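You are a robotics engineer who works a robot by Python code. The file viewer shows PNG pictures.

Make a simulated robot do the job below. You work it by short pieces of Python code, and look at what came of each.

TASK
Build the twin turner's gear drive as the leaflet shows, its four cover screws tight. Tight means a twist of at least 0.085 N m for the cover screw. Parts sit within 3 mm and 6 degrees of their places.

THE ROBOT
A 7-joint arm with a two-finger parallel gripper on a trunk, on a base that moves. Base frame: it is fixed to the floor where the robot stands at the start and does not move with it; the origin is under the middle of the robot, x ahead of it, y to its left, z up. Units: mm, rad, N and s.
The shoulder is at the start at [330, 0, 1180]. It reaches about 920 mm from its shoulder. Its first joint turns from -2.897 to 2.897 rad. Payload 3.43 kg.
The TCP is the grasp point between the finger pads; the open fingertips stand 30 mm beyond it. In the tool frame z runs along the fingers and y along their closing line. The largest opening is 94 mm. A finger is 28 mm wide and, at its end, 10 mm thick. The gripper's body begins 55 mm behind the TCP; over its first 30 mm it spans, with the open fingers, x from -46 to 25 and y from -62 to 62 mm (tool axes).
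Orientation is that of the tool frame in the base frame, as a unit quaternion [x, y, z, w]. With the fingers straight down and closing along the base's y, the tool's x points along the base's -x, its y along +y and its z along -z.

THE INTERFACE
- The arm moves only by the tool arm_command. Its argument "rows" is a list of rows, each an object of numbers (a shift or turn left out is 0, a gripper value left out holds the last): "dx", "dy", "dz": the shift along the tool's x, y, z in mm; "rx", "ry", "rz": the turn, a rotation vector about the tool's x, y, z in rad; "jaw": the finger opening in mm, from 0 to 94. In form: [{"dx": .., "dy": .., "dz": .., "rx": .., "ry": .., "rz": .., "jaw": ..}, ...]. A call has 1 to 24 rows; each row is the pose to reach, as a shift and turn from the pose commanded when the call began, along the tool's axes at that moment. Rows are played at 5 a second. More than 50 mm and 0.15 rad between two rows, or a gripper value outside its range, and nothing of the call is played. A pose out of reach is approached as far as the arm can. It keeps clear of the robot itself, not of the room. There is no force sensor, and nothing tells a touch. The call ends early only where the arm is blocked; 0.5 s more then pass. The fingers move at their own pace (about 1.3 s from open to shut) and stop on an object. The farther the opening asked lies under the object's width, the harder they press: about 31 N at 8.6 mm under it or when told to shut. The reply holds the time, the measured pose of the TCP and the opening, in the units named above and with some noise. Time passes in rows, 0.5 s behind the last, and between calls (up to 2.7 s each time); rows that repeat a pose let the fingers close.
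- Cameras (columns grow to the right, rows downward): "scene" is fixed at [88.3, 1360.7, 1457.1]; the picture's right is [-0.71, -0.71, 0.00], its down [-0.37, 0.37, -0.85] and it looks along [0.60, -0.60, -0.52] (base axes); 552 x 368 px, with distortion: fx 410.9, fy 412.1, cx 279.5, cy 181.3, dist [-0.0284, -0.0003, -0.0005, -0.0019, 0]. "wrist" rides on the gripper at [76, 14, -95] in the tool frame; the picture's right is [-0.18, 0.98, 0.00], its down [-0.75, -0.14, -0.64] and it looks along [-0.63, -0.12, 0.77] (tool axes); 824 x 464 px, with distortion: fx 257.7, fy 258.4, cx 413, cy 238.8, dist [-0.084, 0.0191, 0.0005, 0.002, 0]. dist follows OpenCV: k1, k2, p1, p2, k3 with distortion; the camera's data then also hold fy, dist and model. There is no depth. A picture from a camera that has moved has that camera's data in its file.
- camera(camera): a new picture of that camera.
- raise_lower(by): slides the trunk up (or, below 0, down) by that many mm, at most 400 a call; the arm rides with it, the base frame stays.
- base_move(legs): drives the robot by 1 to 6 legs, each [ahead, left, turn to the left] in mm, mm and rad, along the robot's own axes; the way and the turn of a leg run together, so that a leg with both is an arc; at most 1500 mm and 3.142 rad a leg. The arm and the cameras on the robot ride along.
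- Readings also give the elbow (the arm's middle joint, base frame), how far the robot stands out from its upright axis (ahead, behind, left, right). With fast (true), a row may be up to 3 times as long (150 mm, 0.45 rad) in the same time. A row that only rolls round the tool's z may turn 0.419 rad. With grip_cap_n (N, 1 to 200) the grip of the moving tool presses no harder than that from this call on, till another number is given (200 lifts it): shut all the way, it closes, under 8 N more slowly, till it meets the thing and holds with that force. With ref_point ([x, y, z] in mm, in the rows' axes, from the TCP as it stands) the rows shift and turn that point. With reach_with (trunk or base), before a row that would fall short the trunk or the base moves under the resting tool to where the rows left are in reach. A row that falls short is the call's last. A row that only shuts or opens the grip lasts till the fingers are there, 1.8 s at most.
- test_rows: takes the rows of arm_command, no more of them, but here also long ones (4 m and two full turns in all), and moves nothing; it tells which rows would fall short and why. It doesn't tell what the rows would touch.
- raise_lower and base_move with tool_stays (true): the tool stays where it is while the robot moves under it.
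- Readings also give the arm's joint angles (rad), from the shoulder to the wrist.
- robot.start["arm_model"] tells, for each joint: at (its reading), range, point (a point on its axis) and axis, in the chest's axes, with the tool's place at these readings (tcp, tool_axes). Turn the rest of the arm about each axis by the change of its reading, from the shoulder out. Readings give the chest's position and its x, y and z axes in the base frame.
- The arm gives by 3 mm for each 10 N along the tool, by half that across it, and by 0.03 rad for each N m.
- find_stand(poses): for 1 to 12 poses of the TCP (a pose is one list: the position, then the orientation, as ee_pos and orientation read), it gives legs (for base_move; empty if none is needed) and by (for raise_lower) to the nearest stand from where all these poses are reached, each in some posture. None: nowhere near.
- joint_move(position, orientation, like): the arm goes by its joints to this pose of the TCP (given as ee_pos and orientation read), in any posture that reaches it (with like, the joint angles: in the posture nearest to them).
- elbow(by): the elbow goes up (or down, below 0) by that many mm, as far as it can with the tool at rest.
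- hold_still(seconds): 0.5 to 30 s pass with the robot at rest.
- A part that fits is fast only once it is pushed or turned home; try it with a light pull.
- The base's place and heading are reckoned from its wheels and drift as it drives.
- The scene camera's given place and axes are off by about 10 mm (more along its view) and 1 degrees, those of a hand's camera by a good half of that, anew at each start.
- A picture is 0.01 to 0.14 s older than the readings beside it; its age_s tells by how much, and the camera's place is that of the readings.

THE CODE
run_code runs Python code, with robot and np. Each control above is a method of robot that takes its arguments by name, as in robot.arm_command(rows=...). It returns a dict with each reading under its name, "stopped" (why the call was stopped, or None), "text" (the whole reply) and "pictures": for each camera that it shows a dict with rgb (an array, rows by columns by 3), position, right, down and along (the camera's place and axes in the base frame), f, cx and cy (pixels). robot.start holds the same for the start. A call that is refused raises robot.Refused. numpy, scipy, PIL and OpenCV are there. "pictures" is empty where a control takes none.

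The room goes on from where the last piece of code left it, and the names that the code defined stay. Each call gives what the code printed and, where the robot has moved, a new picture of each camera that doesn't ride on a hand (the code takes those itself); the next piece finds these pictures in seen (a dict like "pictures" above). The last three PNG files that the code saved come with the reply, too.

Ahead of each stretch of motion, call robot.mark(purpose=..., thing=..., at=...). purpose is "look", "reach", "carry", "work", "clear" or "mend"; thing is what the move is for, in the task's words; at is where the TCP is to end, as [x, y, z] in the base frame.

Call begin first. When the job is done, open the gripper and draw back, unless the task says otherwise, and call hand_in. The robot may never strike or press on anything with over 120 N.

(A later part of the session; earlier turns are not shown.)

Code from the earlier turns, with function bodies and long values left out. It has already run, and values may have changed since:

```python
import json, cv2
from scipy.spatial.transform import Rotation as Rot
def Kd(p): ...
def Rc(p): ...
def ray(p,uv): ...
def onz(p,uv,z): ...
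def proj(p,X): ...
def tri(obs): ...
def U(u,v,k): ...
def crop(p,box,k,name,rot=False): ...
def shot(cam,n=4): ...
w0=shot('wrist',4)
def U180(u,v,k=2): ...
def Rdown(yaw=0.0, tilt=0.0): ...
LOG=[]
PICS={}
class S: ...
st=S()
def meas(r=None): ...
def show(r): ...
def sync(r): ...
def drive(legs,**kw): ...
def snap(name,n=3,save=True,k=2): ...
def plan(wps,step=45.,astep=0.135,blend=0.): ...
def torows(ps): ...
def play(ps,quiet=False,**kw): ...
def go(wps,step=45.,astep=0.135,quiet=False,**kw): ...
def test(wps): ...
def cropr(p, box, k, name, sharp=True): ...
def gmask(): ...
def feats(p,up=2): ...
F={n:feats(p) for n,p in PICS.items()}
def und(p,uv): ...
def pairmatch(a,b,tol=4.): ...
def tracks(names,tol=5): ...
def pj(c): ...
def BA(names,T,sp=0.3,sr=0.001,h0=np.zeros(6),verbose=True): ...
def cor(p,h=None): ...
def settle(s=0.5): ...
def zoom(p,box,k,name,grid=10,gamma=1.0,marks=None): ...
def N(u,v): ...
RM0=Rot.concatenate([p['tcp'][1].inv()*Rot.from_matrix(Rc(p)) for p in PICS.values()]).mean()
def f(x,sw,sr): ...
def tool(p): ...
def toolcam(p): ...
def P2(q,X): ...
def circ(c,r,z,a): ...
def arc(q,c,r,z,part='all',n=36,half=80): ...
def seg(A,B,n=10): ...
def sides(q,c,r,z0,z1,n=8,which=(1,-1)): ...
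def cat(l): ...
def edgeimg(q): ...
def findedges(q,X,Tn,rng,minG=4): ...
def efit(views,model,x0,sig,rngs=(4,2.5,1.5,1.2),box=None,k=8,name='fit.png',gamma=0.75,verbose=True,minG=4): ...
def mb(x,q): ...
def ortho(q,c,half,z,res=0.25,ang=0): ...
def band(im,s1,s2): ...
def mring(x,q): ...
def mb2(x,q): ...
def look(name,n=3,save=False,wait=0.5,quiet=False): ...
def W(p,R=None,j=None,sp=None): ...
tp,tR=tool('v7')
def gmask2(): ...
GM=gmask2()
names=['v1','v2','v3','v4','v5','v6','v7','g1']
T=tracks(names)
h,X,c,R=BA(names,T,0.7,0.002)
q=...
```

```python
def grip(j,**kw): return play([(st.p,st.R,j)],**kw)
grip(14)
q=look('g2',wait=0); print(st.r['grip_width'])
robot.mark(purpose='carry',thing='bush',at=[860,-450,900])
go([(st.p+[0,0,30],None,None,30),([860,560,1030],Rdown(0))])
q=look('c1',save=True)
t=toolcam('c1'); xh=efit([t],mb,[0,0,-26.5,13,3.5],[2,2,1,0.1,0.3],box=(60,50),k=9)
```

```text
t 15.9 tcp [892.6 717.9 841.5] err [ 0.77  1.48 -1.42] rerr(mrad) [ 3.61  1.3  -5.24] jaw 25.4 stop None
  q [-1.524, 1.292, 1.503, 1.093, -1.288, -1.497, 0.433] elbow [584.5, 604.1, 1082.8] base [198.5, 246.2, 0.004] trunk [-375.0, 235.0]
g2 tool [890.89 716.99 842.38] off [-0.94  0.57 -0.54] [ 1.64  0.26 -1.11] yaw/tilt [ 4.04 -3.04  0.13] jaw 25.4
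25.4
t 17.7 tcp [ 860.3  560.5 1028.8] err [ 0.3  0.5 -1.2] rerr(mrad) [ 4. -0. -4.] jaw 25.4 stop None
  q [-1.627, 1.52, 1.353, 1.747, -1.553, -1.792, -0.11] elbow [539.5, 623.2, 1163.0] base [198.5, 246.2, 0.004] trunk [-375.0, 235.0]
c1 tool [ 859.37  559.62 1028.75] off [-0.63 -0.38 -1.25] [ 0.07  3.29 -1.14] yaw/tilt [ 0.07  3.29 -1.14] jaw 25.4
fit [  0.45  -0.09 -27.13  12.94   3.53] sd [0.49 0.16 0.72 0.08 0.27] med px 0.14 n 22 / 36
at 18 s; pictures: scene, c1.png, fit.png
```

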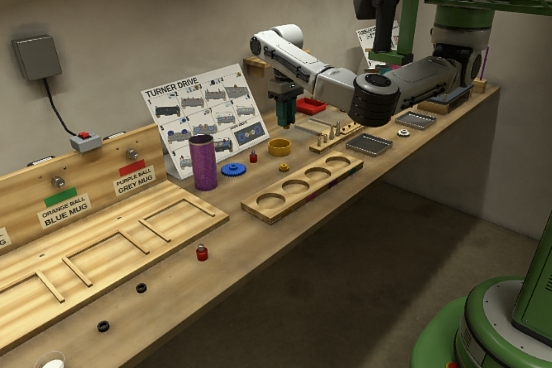

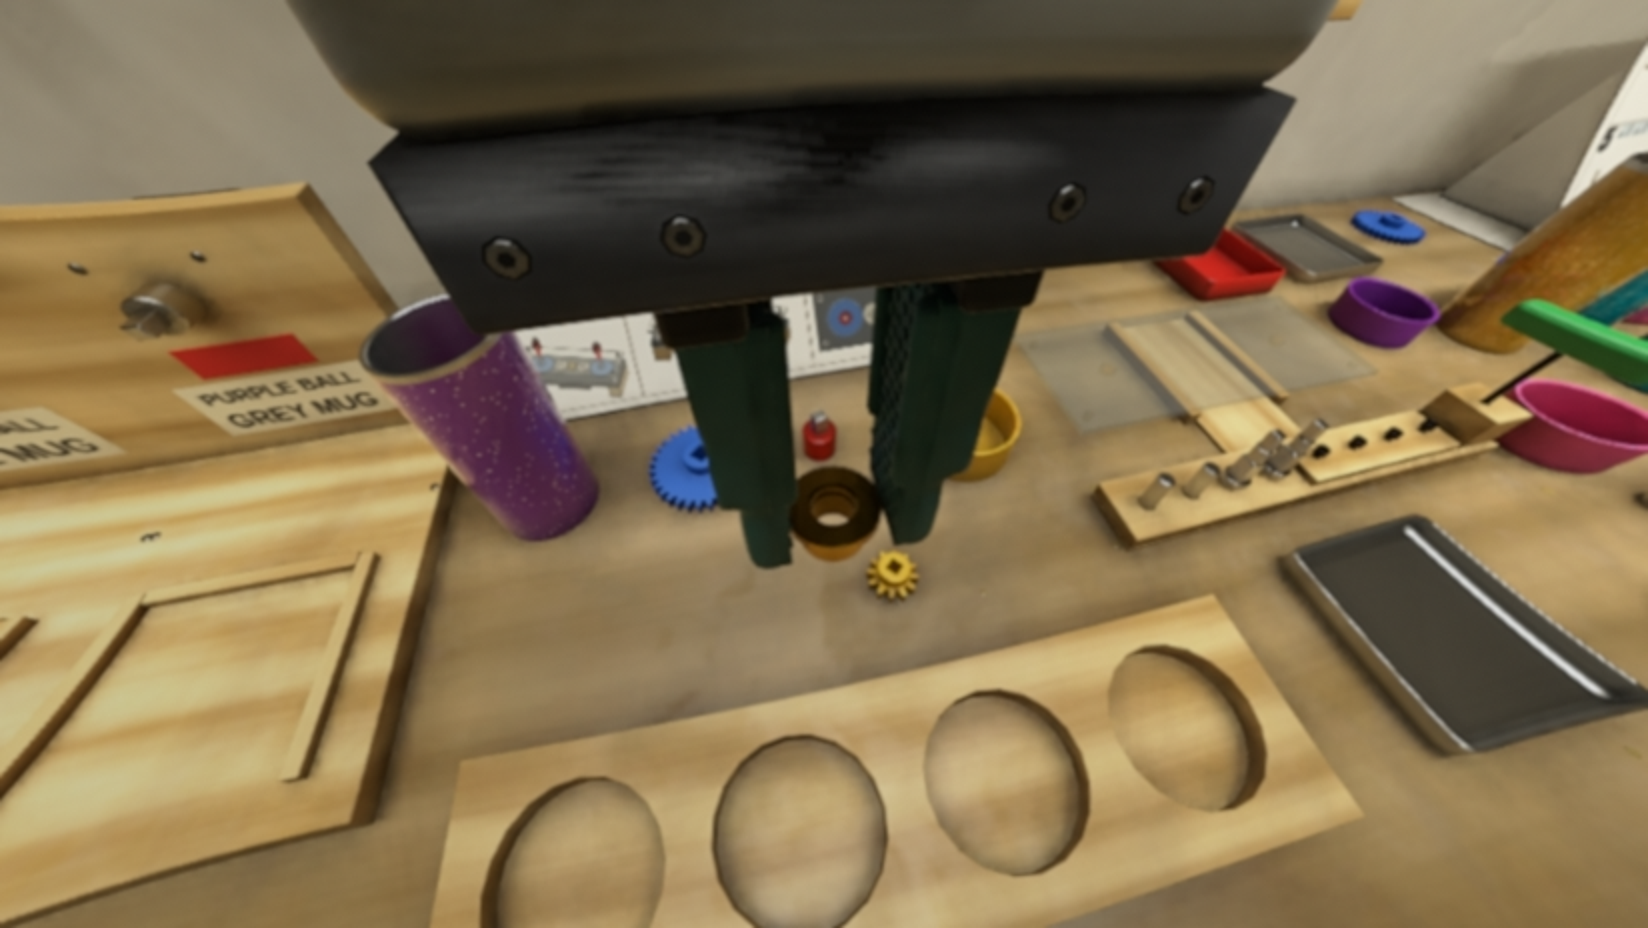

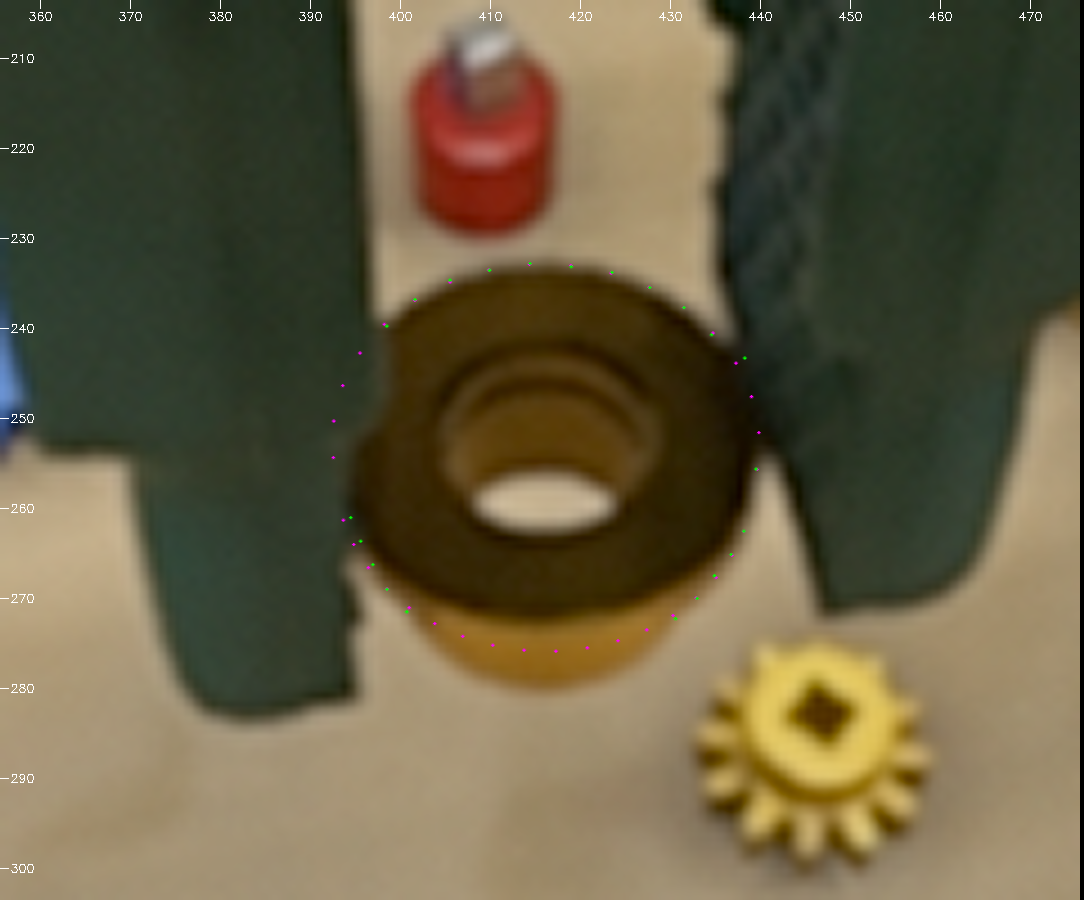

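```python
w0c=cor(w0)
for z in(850,860):
    print(z,[onz(w0c,U180(*uv),z) for uv in [(1285,320),(1368,388),(1590,346),(1478,290),(1370,343),(1492,321)]])
print('white2',onz(w0c,U180(1470,276),808),'white1',onz(cor('v1'),U180(1448,565),808))
print('rods',onz(w0c,U180(1520,275),850),onz(w0c,U180(1562,291),850))
print('tubes',[onz(cor('v1'),U180(*uv),800) for uv in[(1352,338),(1425,343),(1478,336)]])
c1=cor('c1');print('rack',[onz(c1,U180(*uv),812) for uv in[(1150,503),(1195,492),(1238,480),(1282,468),(1320,453),(1428,427)]],onz(c1,U180(1483,400),850))
print('base rim',[onz(seen['scene'],uv,300) for uv in[(412,345),(440,312),(470,297)]])
crop(w0,(20,250,200,400),8,'a.png',rot=True)
```

```text
850 [array([ 887.57, -329.69,  850.  ]), array([ 762.83, -330.94,  850.  ]), array([ 774.26, -670.86,  850.  ]), array([ 901.37, -676.41,  850.  ]), array([ 829.52, -407.04,  850.  ]), array([ 838.67, -616.53,  850.  ])]
860 [array([ 876.66, -311.21,  860.  ]), array([ 755.38, -312.42,  860.  ]), array([ 766.49, -642.91,  860.  ]), array([ 890.06, -648.3 ,  860.  ]), array([ 820.22, -386.41,  860.  ]), array([ 829.11, -590.08,  860.  ])]
white2 [ 984.59 -825.38  808.  ] white1 [775.89 -22.81 808.  ]
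rods [ 921.72 -777.36  850.  ] [ 876.63 -782.82  850.  ]
tubes [array([1088.49, -244.53,  800.  ]), array([1060.39, -346.58,  800.  ]), array([1059.49, -442.14,  800.  ])]
rack [array([937.67, 301.74, 812.  ]), array([939.31, 260.42, 812.  ]), array([942.13, 217.69, 812.  ]), array([944.91, 171.48, 812.  ]), array([951.64, 125.25, 812.  ]), array([956.97,  -2.05, 812.  ])] [951.09  -6.93 850.  ]
base rim [array([388.03, 445.53, 300.  ]), array([386.94, 252.23, 300.  ]), array([339.82, 107.48, 300.  ])]
at 18 s; pictures: a.png
```

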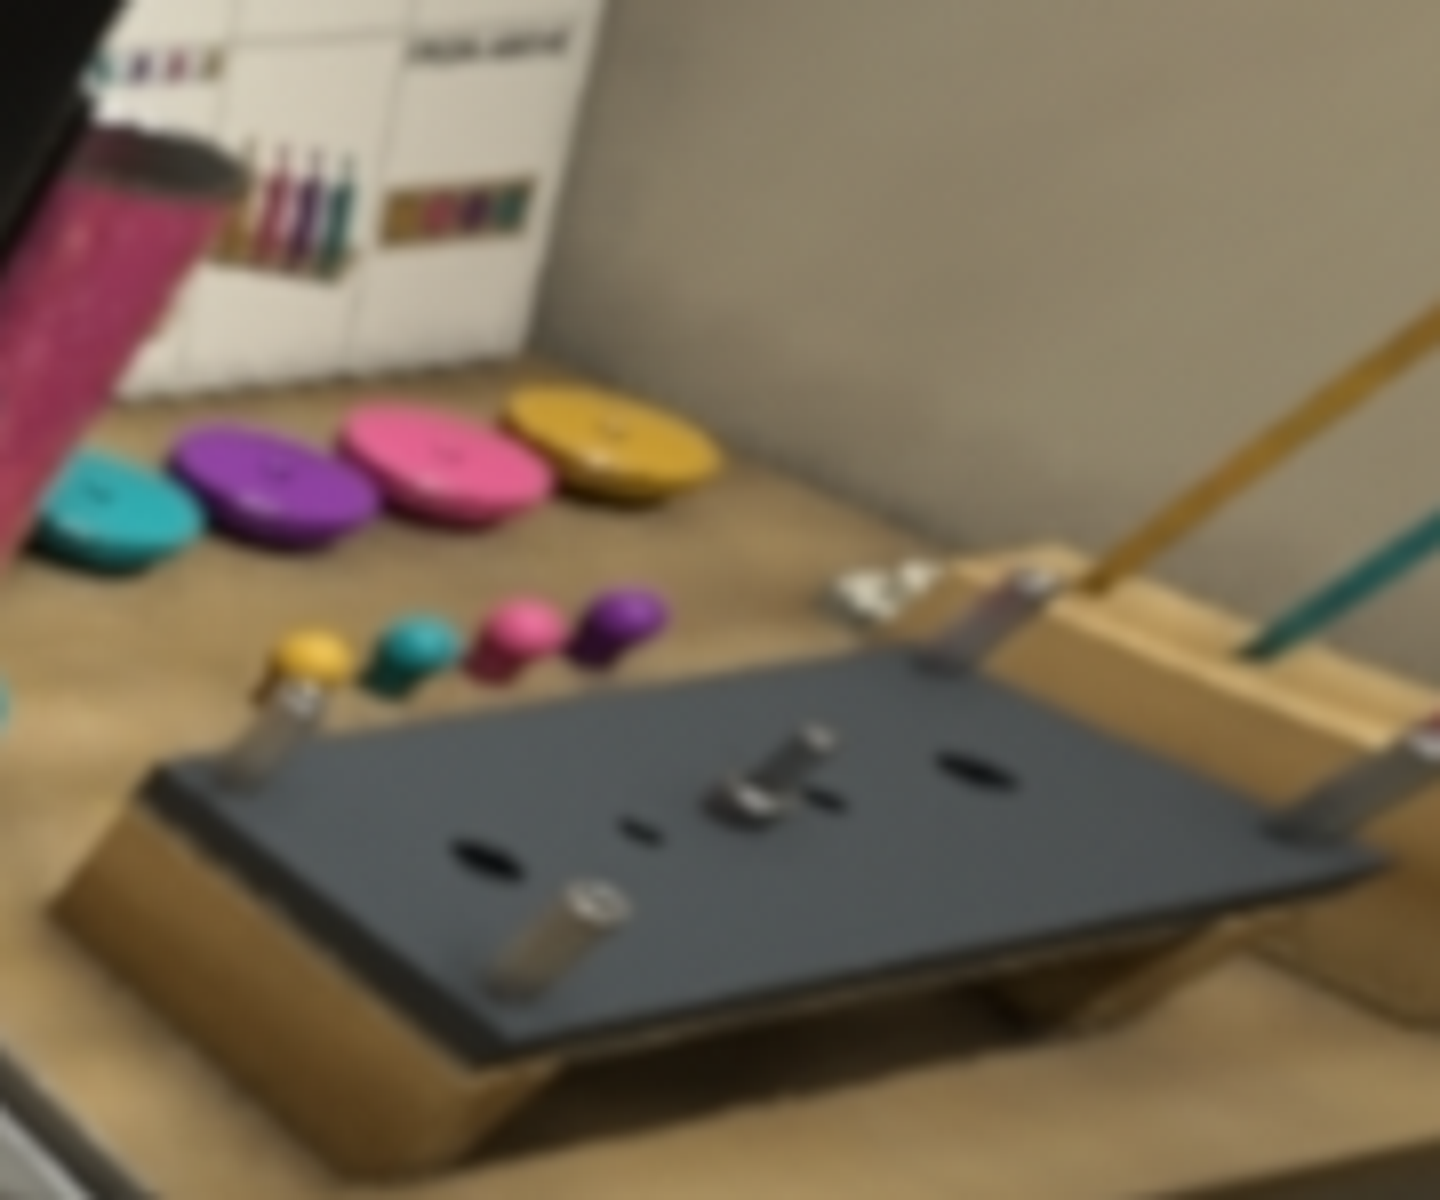

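```python
def base_to(x,y,hd=0.,**kw):
    bx,by,bh=st.r['robot x, y, heading']; d=Rot.from_euler('z',-bh).apply([x-bx,y-by,0])
    p0,R0=st.p.copy(),st.R; c0=np.array(st.r['chest position']); A0=np.array(st.r['chest axes']).T
    r=robot.base_move(legs=[[float(d[0]),float(d[1]),float(hd-bh)]],**kw); st.r=r; LOG.append(r['text']); st.stand+=1
    c1=np.array(r['chest position']); A1=np.array(r['chest axes']).T; D=Rot.from_matrix(A1@A0.T)
    if not kw.get('tool_stays'): st.p=c1+D.apply(p0-c0); st.R=D*R0
    show(r)
    if r['stopped']: print(r['text']); raise RuntimeError('base stopped')
    return r
base_to(210,-150,0.0)
q=look('c2',save=True)
```

```text
t 20.6 tcp [ 871.5  157.7 1030. ] err [ 0.99 -0.    0.17] rerr(mrad) [ 2.   4.1 -1.7] jaw 25.4 stop None
  q [-1.621, 1.522, 1.354, 1.74, -1.557, -1.796, -0.108] elbow [556.1, 219.7, 1164.0] base [212.7, -150.5, 0.002] trunk [-369.0, 241.0]
c2 tool [ 870.24  156.4  1028.9 ] off [-0.27 -1.31 -0.93] [ 1.74  3.73 -0.63] yaw/tilt [ 1.74  3.63 -0.93] jaw 25.4
at 21 s; pictures: scene, c2.png
```

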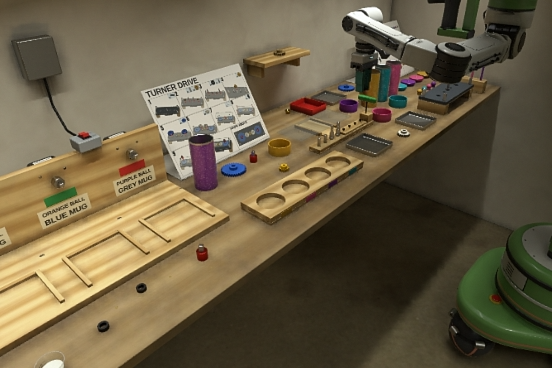

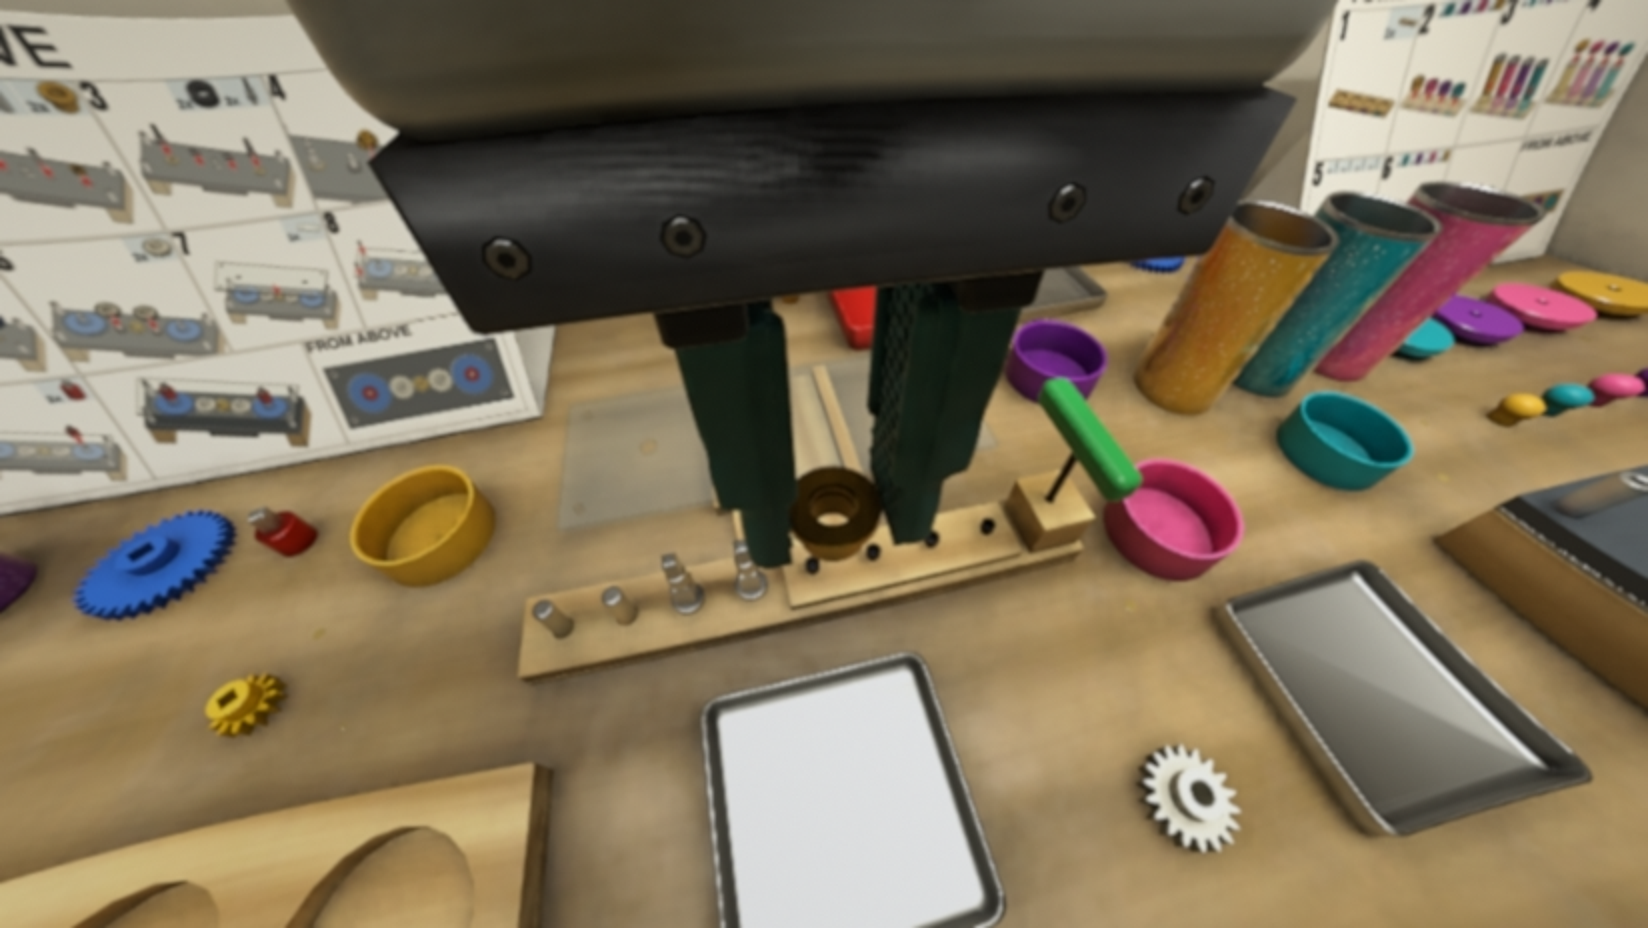

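```python
test([([850,-330,1020],Rdown(0)),([828,-400,950],Rdown(0)),([835,-600,885],Rdown(0))])
go([([855,-400,1015],Rdown(0))]); q=look('p1',save=True)
```

```text
every row is in reach
STOPPED time: 21.8
ee_pos: [873.1, 156.8, 1029.3]
orientation: [0.001, 1.0, 0.001, -0.002]
grip_width: 25.4
joint angles: [-1.621, 1.515, 1.356, 1.742, -1.55, -1.796, -0.108]
elbow: [556.5, 221.5, 1163.1]
joints allow a turn about the tool's z of: [1.222, -2.793]
trunk travel left (down, up): [-369.0, 241.0]
robot x, y, heading: [212.7, -150.0, 0.002]
stands out: [710.0, 450.0, 450.0, 339.0]
chest position: [538.9, -151.2, 1175.2]
chest axes: [[1.0, 0.001, -0.0002], [-0.001, 1.0, -0.0001], [0.0002, 0.0001, 1.0]]
stopped in row 2: the arm was blocked (arm near the robot's body); the commanded pose is now the measured one
t 21.8 tcp [ 873.1  156.8 1029.3] err [ 18.1 556.8  14.3] rerr(mrad) [ 2.  4. -2.] jaw 25.4 stop stopped in row 2: the arm was blocked (arm near the robot's body); the commanded pose is now the measured one
  q [-1.621, 1.515, 1.356, 1.742, -1.55, -1.796, -0.108] elbow [556.5, 221.5, 1163.1] base [212.7, -150.0, 0.002] trunk [-369.0, 241.0]
Traceback (most recent call last):
  File "code28", line 3, in <module>
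    go([([855,-400,1015],Rdown(0))]); q=look('p1',save=True)
    ~~^^^^^^^^^^^^^^^^^^^^^^^^^^^^^^
  File "code6", line 38, in go
    def go(wps,step=45.,astep=0.135,quiet=False,**kw): return play(plan(wps,step,astep),quiet,**kw)
                                                              ~~~~^^^^^^^^^^^^^^^^^^^^^^^^^^^^^^^^^
  File "code6", line 35, in play
    print('STOPPED',r['text']); show(r); st.p,st.R=meas(r); raise RuntimeError('stopped')
                                                            ^^^^^^^^^^^^^^^^^^^^^^^^^^^^^
RuntimeError: stopped
at 22 s; pictures: scene
```

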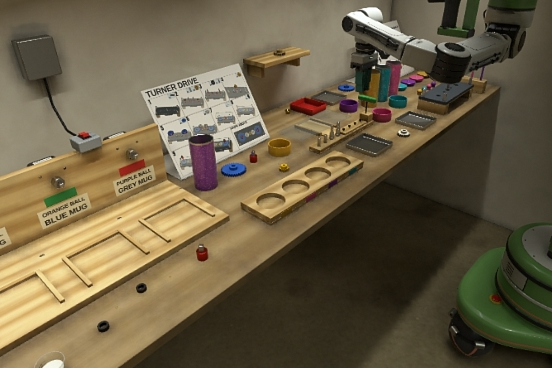

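```python
robot.mark(purpose='mend',thing='bush',at=[873,157,1029])
r=robot.raise_lower(by=90,tool_stays=True); sync(r); show(r)
robot.mark(purpose='carry',thing='bush',at=[828,-400,900])
go([([870,0,1000],Rdown(0)),([865,-400,990],Rdown(0))]); q=look('p1',save=True)
```

```text
t 23.8 tcp [ 872.9  156.6 1029.8] err [0. 0. 0.] rerr(mrad) [0. 0. 0.] jaw 25.4 stop None
  q [-1.646, 1.395, 1.48, 1.758, -1.412, -1.695, -0.091] elbow [548.7, 213.9, 1201.7] base [212.6, -150.0, 0.002] trunk [-459.0, 151.0]
t 26.8 tcp [ 864.  -397.7  989.6] err [-1.   2.3 -0.4] rerr(mrad) [ 0. -2.  0.] jaw 25.3 stop None
  q [-0.332, 1.302, 1.543, 1.916, -1.323, -1.688, -1.564] elbow [888.0, -71.0, 1168.6] base [212.6, -150.0, 0.002] trunk [-459.0, 151.0]
p1 tool [ 863.3  -399.62  989.52] off [-1.7   0.38 -0.48] [-1.44 -1.26 -1.15] yaw/tilt [-1.44 -1.26 -1.15] jaw 25.3
at 27 s; pictures: scene, p1.png
```

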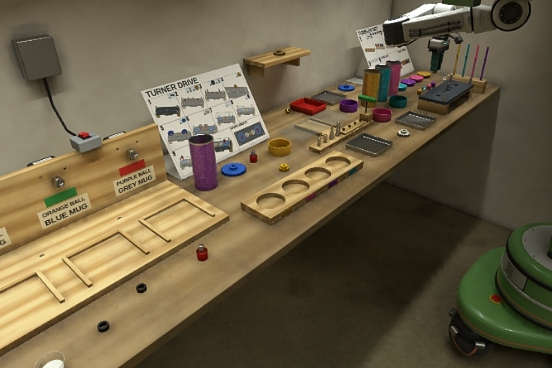

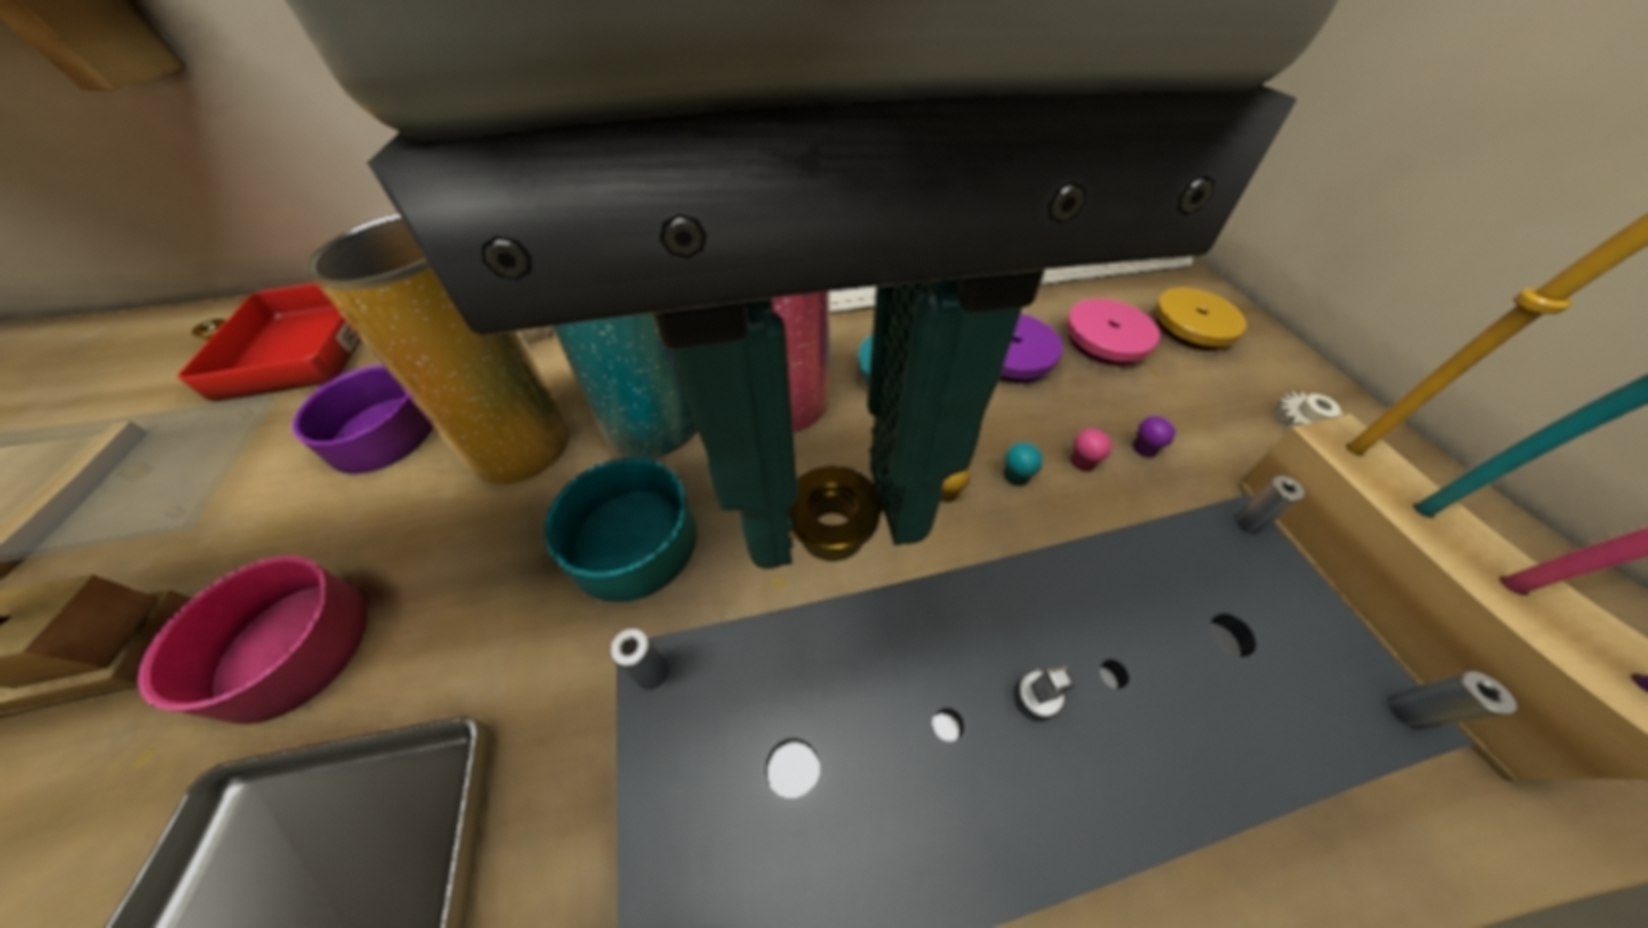

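```python
p1=cor('p1')
for z in(845,855,865): print(z,[onz(p1,U180(*uv),z) for uv in[(793,768),(947,725),(1113,674),(1233,636)]])
print(tri([(cor('c2'),U180(1636,483)),(p1,U180(630,647))]))
go([([824,-395,935],Rdown(0))]); q=look('p2',save=True)
```

```text
845 [array([ 819.18, -376.53,  845.  ]), array([ 822.47, -442.23,  845.  ]), array([ 826.28, -522.77,  845.  ]), array([ 828.74, -590.31,  845.  ])]
855 [array([ 817.8 , -376.77,  855.  ]), array([ 820.95, -439.66,  855.  ]), array([ 824.59, -516.77,  855.  ]), array([ 826.95, -581.44,  855.  ])]
865 [array([ 816.42, -377.01,  865.  ]), array([ 819.43, -437.1 ,  865.  ]), array([ 822.91, -510.78,  865.  ]), array([ 825.16, -572.56,  865.  ])]
(array([ 862.41, -324.93,  892.11]), [0.5, 0.5])
t 28.0 tcp [ 823.6 -393.8  935.7] err [-0.4  1.2  0.7] rerr(mrad) [-2. -2.  0.] jaw 25.3 stop None
  q [-0.354, 1.203, 1.653, 1.998, -1.199, -1.651, -1.642] elbow [877.7, -68.5, 1127.7] base [212.7, -150.0, 0.002] trunk [-459.0, 151.0]
p2 tool [ 822.26 -395.74  934.96] off [-1.74 -0.74 -0.04] [-2.47 -2.99 -1.42] yaw/tilt [-2.47 -2.99 -1.42] jaw 25.3
at 29 s; pictures: scene, p2.png
```

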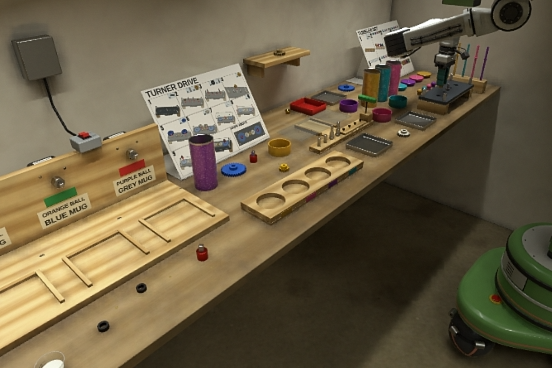

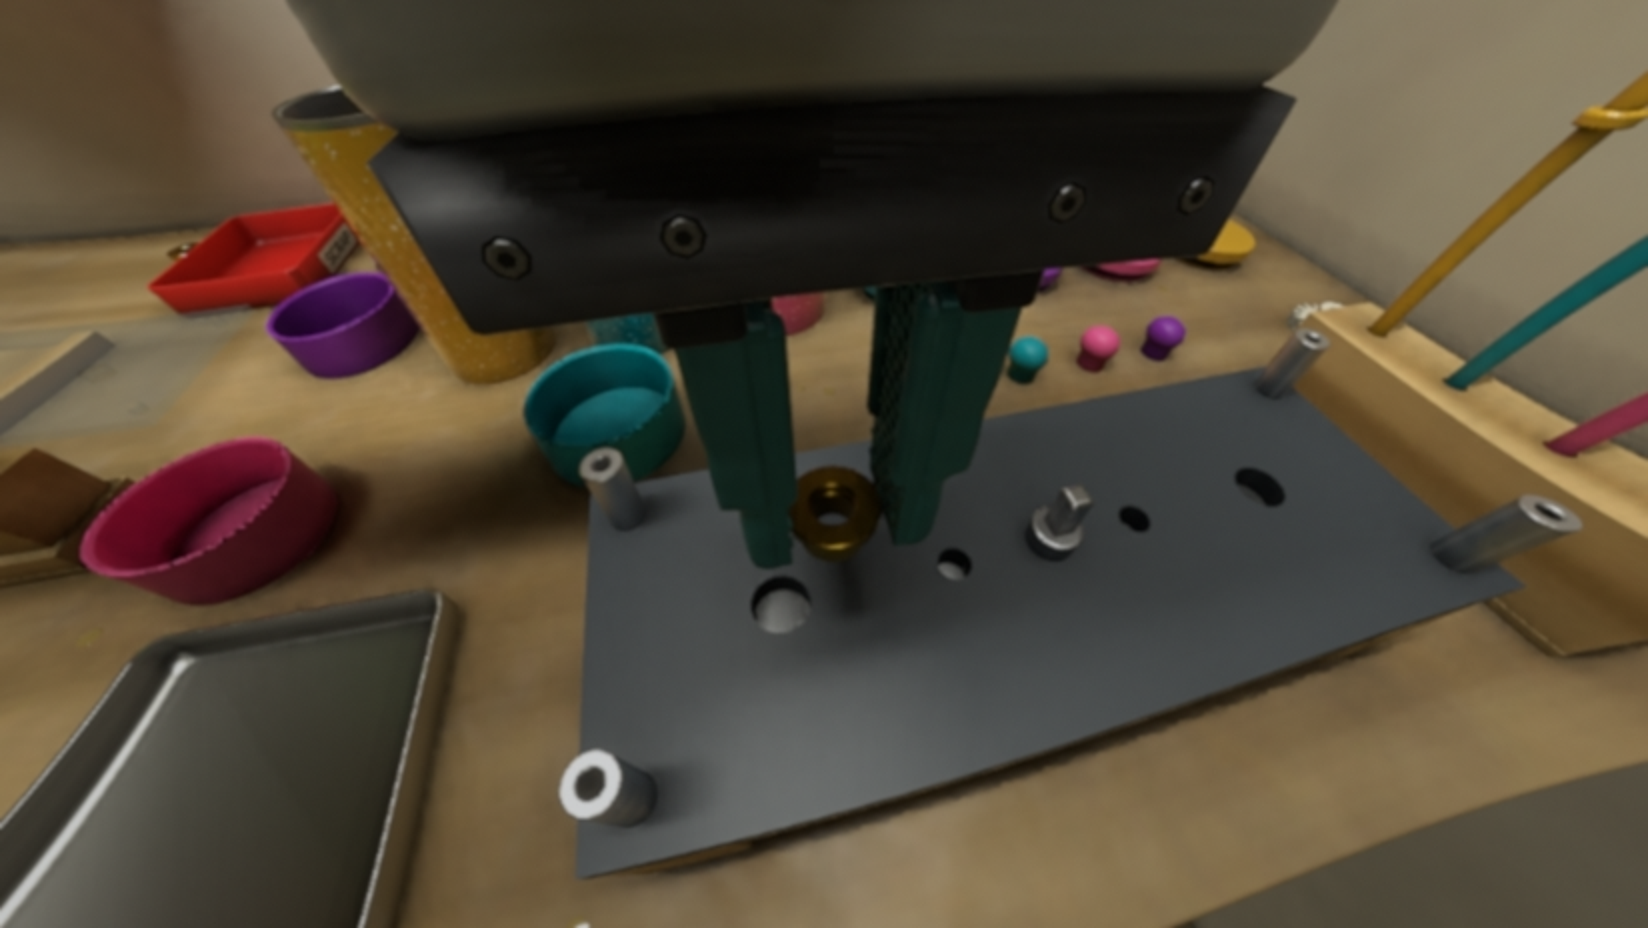

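```python
p2=cor('p2')
for n,a,b in[('H1',(793,768),(781,604)),('h1',(947,725),(954,564)),('h2',(1113,674),(1134,519)),('H2',(1233,636),(1260,487)),('postFL',(630,647),(602,463)),('postFR',(1289,488),(1315,340)),('postNR',(1489,692),(1550,513)),('motor',(1059,679),(1075,496))]:
    print(n,tri([(p1,U180(*a)),(p2,U180(*b))]))
print([onz(p2,U180(*uv),856) for uv in[(577,877),(1523,587),(590,487)]],onz(p2,U180(590,785),890))
zoom('p2',(360,220,660,330),5,'a.png',gamma=0.7,grid=20)
zoom('p1',(360,290,660,410),5,'b.png',gamma=0.7,grid=20);
```

```text
H1 (array([ 816.69, -377.46,  862.77]), [0.5, 0.5])
h1 (array([ 819.38, -438.18,  863.66]), [0.8, 0.8])
h2 (array([ 822.62, -511.66,  864.64]), [0.7, 0.7])
H2 (array([ 824.81, -572.74,  865.36]), [0.5, 0.5])
postFL (array([ 860.84, -326.37,  894.82]), [0.6, 0.6])
postFR (array([ 874.14, -623.22,  894.41]), [0.9, 0.9])
postNR (array([ 781.53, -625.61,  895.47]), [0.4, 0.4])
motor (array([ 821.  , -474.47,  892.27]), [0.3, 0.3])
[array([ 753.3 , -314.39,  856.  ]), array([ 768.04, -653.58,  856.  ]), array([ 883.18, -307.78,  856.  ])] [ 768.85 -328.84  890.  ]
at 29 s; pictures: a.png, b.png
```

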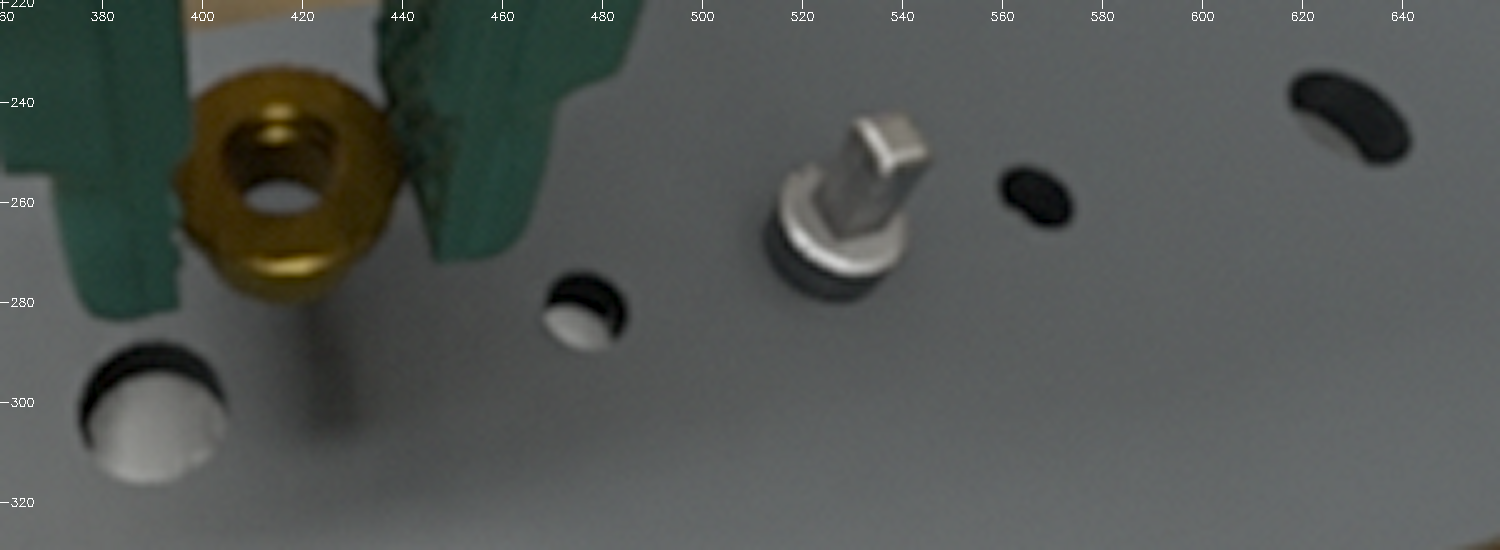

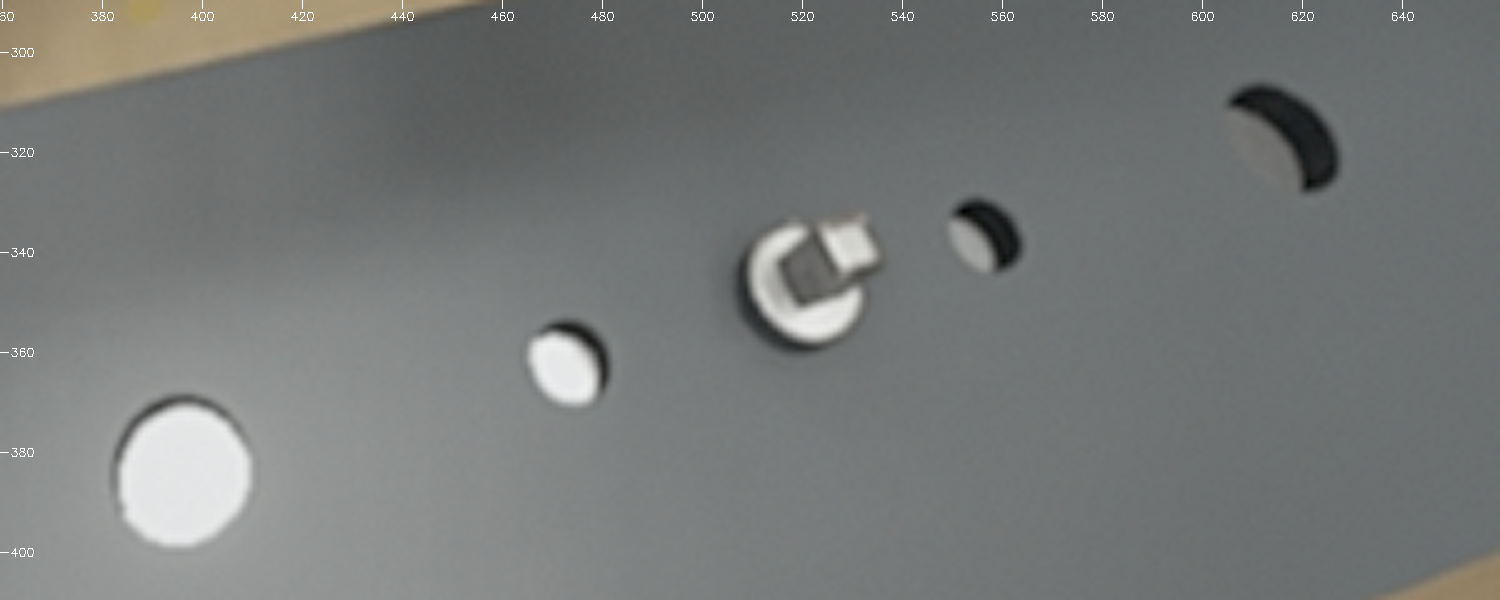

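```python
def hull(q,X):
    return cv2.convexHull(P2(q,X).astype(np.float32)).round().astype(np.int32)
def cylpts(c,r,z0,z1):
    a=np.linspace(0,2*np.pi,24); return np.vstack([circ(c,r,z0,a)[0],circ(c,r,z1,a)[0]])
def setmask(q,held=(),world=()):
    t=toolcam(q); m=np.full((928,1648),255,np.uint8)
    cv2.fillPoly(m,[np.array([(270,0),(1360,0),(1310,100),(1260,260),(480,345),(355,150)])],0); m=cv2.resize(m,(824,464))[::-1,::-1].copy(); j=q['jaw']/2
    for s in(1,-1):
        for y0,y1,z0,z1,w in((j-2,j+11.5,-31,0,15),(j-2,j+19,-14,55,17)):
            cv2.fillConvexPoly(m,hull(t,[(a*w,s*y,z) for a in(-1,1) for y in(y0,y1) for z in(z0,z1)]),0)
    for c,r,z0,z1 in held: cv2.fillConvexPoly(m,hull(t,cylpts(c,r,z0,z1)),0)
    for c,r,z0,z1 in world: cv2.fillConvexPoly(m,hull(q,cylpts(c,r,z0,z1)),0)
    q['mask']=cv2.erode(m,np.ones((3,3),np.uint8)); return q
def PW(pl,v,u):
    "plate point: v across (+x side), u along (+y side)"
    c,s=np.cos(pl[3]),np.sin(pl[3]); return np.array([pl[0]+v*c-u*s,pl[1]+v*s+u*c])
def plate_edges(pl,g,q,use):
    a,b,r1,r2,pu,pv,rp,hp,L,Wd,rh=g; z=pl[2]; o=[]
    for k,u,r in(('H1',a,r1),('H2',-a,r1),('h1',b,r2),('h2',-b,r2)):
        if k in use: o.append(arc(q,PW(pl,0,u),r,z,'all',n=24))
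    if 'posts' in use:
        for su in(1,-1):
            for sv in(1,-1):
                c=PW(pl,sv*pv,su*pu); o+=[arc(q,c,rp,z+hp,'far',n=16,half=85),arc(q,c,rh,z+hp,'all',n=10),sides(q,c,rp,z+6,z+hp-3,n=5),arc(q,c,rp,z,'near',n=10,half=60)]
    if 'rim' in use:
        o+=[seg([*PW(pl,Wd,pu-25),z],[*PW(pl,Wd,-pu+25),z],30)]
        if 'norim2' not in use: o+=[seg([*PW(pl,Wd-30,L),z],[*PW(pl,-Wd+30,L),z],10),seg([*PW(pl,Wd-30,-L),z],[*PW(pl,-Wd+30,-L),z],10),seg([*PW(pl,-Wd,pu-25),z],[*PW(pl,-Wd,-pu+25),z],20)]
    return cat(o)
def perturb(X,Tn,q,d):
    Rr=Rot.from_rotvec(np.asarray(d[3:6])/1000); return Rr.apply(X-q['position'])+q['position']+d[:3],Rr.apply(Tn)
HB=[((0.4,0),14.5,-26,-44)]
vs=[setmask(cor(n),HB) for n in('p1','p2')]
for i,v in enumerate(vs): v['i']=i
ALL=('H1','H2','h1','h2','posts','rim')
def mp(x,q): return perturb(*plate_edges(x[:4],x[4:15],q,ALL),q,x[15+6*q['i']:21+6*q['i']])
x=efit(vs,mp,[821.5,-475.5,863,0.042,98,37,9,5,149.5,46.5,7,31,164,62,3.2]+[0]*12,[3,3,3,.02,3,2,1,1,3,2,1,2,3,3,1]+[.6,.6,.6,2,2,2]*2,rngs=(6,4,2.5,1.5,1.2),name=None)
def overlay(q,uvs,box=(0,0,824,464),k=2,name='fit.png',gamma=0.75): zoom(q,box,k,name,grid=50 if k<4 else 10,gamma=gamma,marks=[(uvs,(255,0,255))])
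overlay(vs[1],P2(vs[1],mp(x,vs[1])[0]),(260,140,824,464),3)
```

```text
fit [ 821.73 -475.13  862.45    0.04   98.95   37.16    9.76    5.81  148.38
   46.47    6.75   31.64  163.37   61.77    3.11    0.25    0.76   -0.09
   -4.95    0.94   -0.14   -0.24   -0.75    0.07   -4.73   -0.1    -0.18] sd [0.61 0.8  1.4  0.   0.71 0.27 0.08 0.06 1.07 0.33 0.06 0.24 1.17 0.44
 0.05 0.46 0.44 0.48 0.78 1.06 1.43 0.46 0.44 0.46 0.52 0.93 1.42] med px 0.19 n 505 / 596
at 29 s; pictures: fit.png
```

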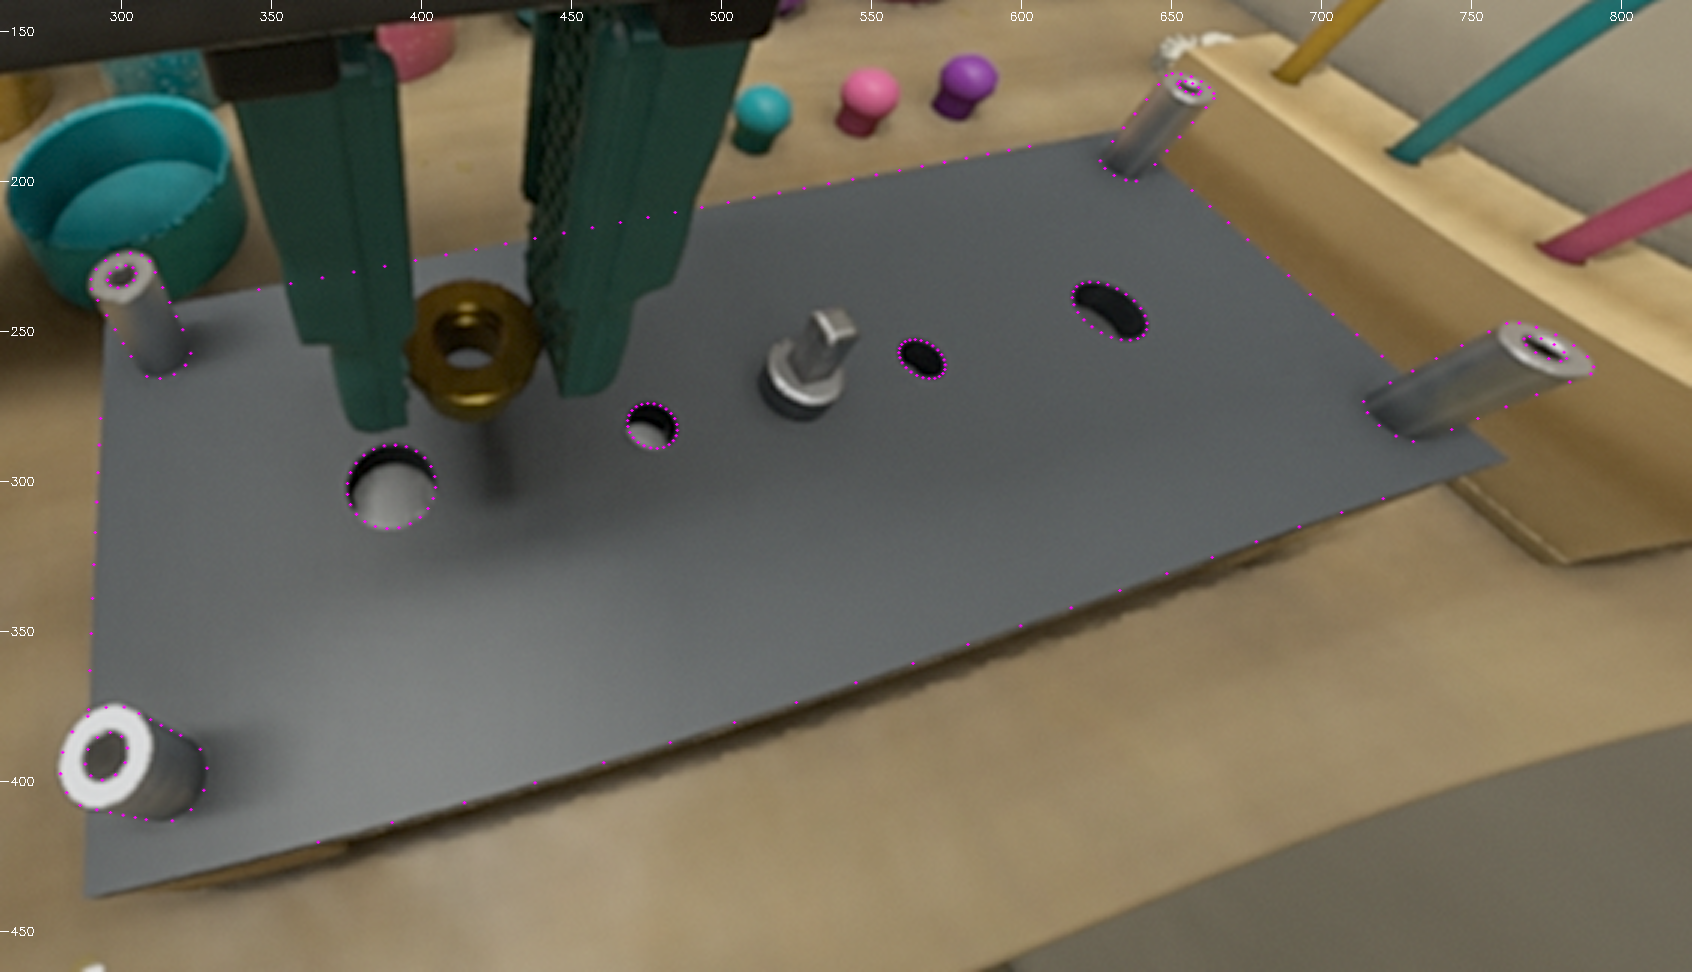

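```python
G=np.array([100,37.5,9.87,5.87,150,47,6.83,32,165.1,62.4,3.15])
PL=np.array([822,-476,860.5,0.042])
def loc(q,held=(),world=(),use=ALL,rngs=(4,2.5,1.5,1.2),name=None,pl0=None,sig=(4,4,2,0.008),extra=None,box=None,k=3):
    """plate pose as seen from this picture; returns function giving points in the reported frame"""
    global PL
    setmask(q,held,world); pl0=PL if pl0 is None else pl0
    def m(x,q):
        e=plate_edges(x[:4],G,q,use)
        if extra: e=cat([e,extra(x[:4],q)])
        return perturb(*e,q,np.r_[0,0,0,x[4:6],0])
    x=efit([q],m,[*pl0,0,0],[*sig,4,4],rngs=rngs,name=None,verbose=False); PL=x[:4].copy()
    E=findedges(q,*m(x,q),1.2); r=((P2(q,m(x,q)[0])-E[0])*E[1]).sum(1); ok=E[2]>0.3
    print('plate',x[:3],'yaw %.4f'%x[3],'tilt',x[4:],'n',ok.sum(),'/',len(ok),'med %.2f'%np.median(np.abs(r[ok])))
    if name: overlay(q,P2(q,m(x,q)[0]),box or (130,140,730,464),k,name)
    def at(v,u,h=0): return perturb(np.array([[*PW(x[:4],v,u),x[2]+h]]),np.zeros((1,3)),q,np.r_[0,0,0,x[4:6],0])[0][0]
    q['at']=at; q['pl']=x; return at
for n in('p1','p2'): q=cor(n); at=loc(q,HB); print(at(0,100))
hold=np.array([0.25,-0.1,-42.8])   # bottom centre of the held part, tool frame with z up
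def UP(R): return R*Rdown().inv()
tgt=at(0,100)+[0,0,7]-hold
go([W(tgt+[0,0,8],Rdown(0)),W(tgt,Rdown(0),None,10)])
q=look('p3'); at=loc(q,HB,name='fit.png',box=(280,190,560,330),k=6)
print('part-hole',st.tp+UP(st.tR).apply(hold)-at(0,100))
```

```text
plate [ 822.53 -475.01  859.84] yaw 0.0442 tilt [-6.25  1.66] n 238 / 298 med 0.17
[ 817.75 -376.48  859.75]
plate [ 822.35 -478.61  860.45] yaw 0.0445 tilt [ 5.57 -0.08] n 192 / 298 med 0.32
[ 817.91 -377.79  860.46]
t 29.9 tcp [ 819.1 -377.2  911.2] err [-0.3  -0.25  0.91] rerr(mrad) [-2.47 -4.99 -3.42] jaw 25.3 stop None
  q [-0.414, 1.18, 1.721, 2.019, -1.152, -1.611, -1.625] elbow [863.9, -48.6, 1117.7] base [212.6, -150.0, 0.002] trunk [-459.0, 151.0]
p3 tool [ 816.73 -378.27  912.53] off [-2.67 -1.33  2.24] [-4.4  -4.33 -1.27] yaw/tilt [-1.93 -1.34  0.14] jaw 25.3
plate [ 822.42 -476.65  863.05] yaw 0.0461 tilt [-4.51  3.1 ] n 214 / 298 med 0.17
part-hole [-0.35 -1.07  6.85]
at 30 s; pictures: scene, fit.png
```

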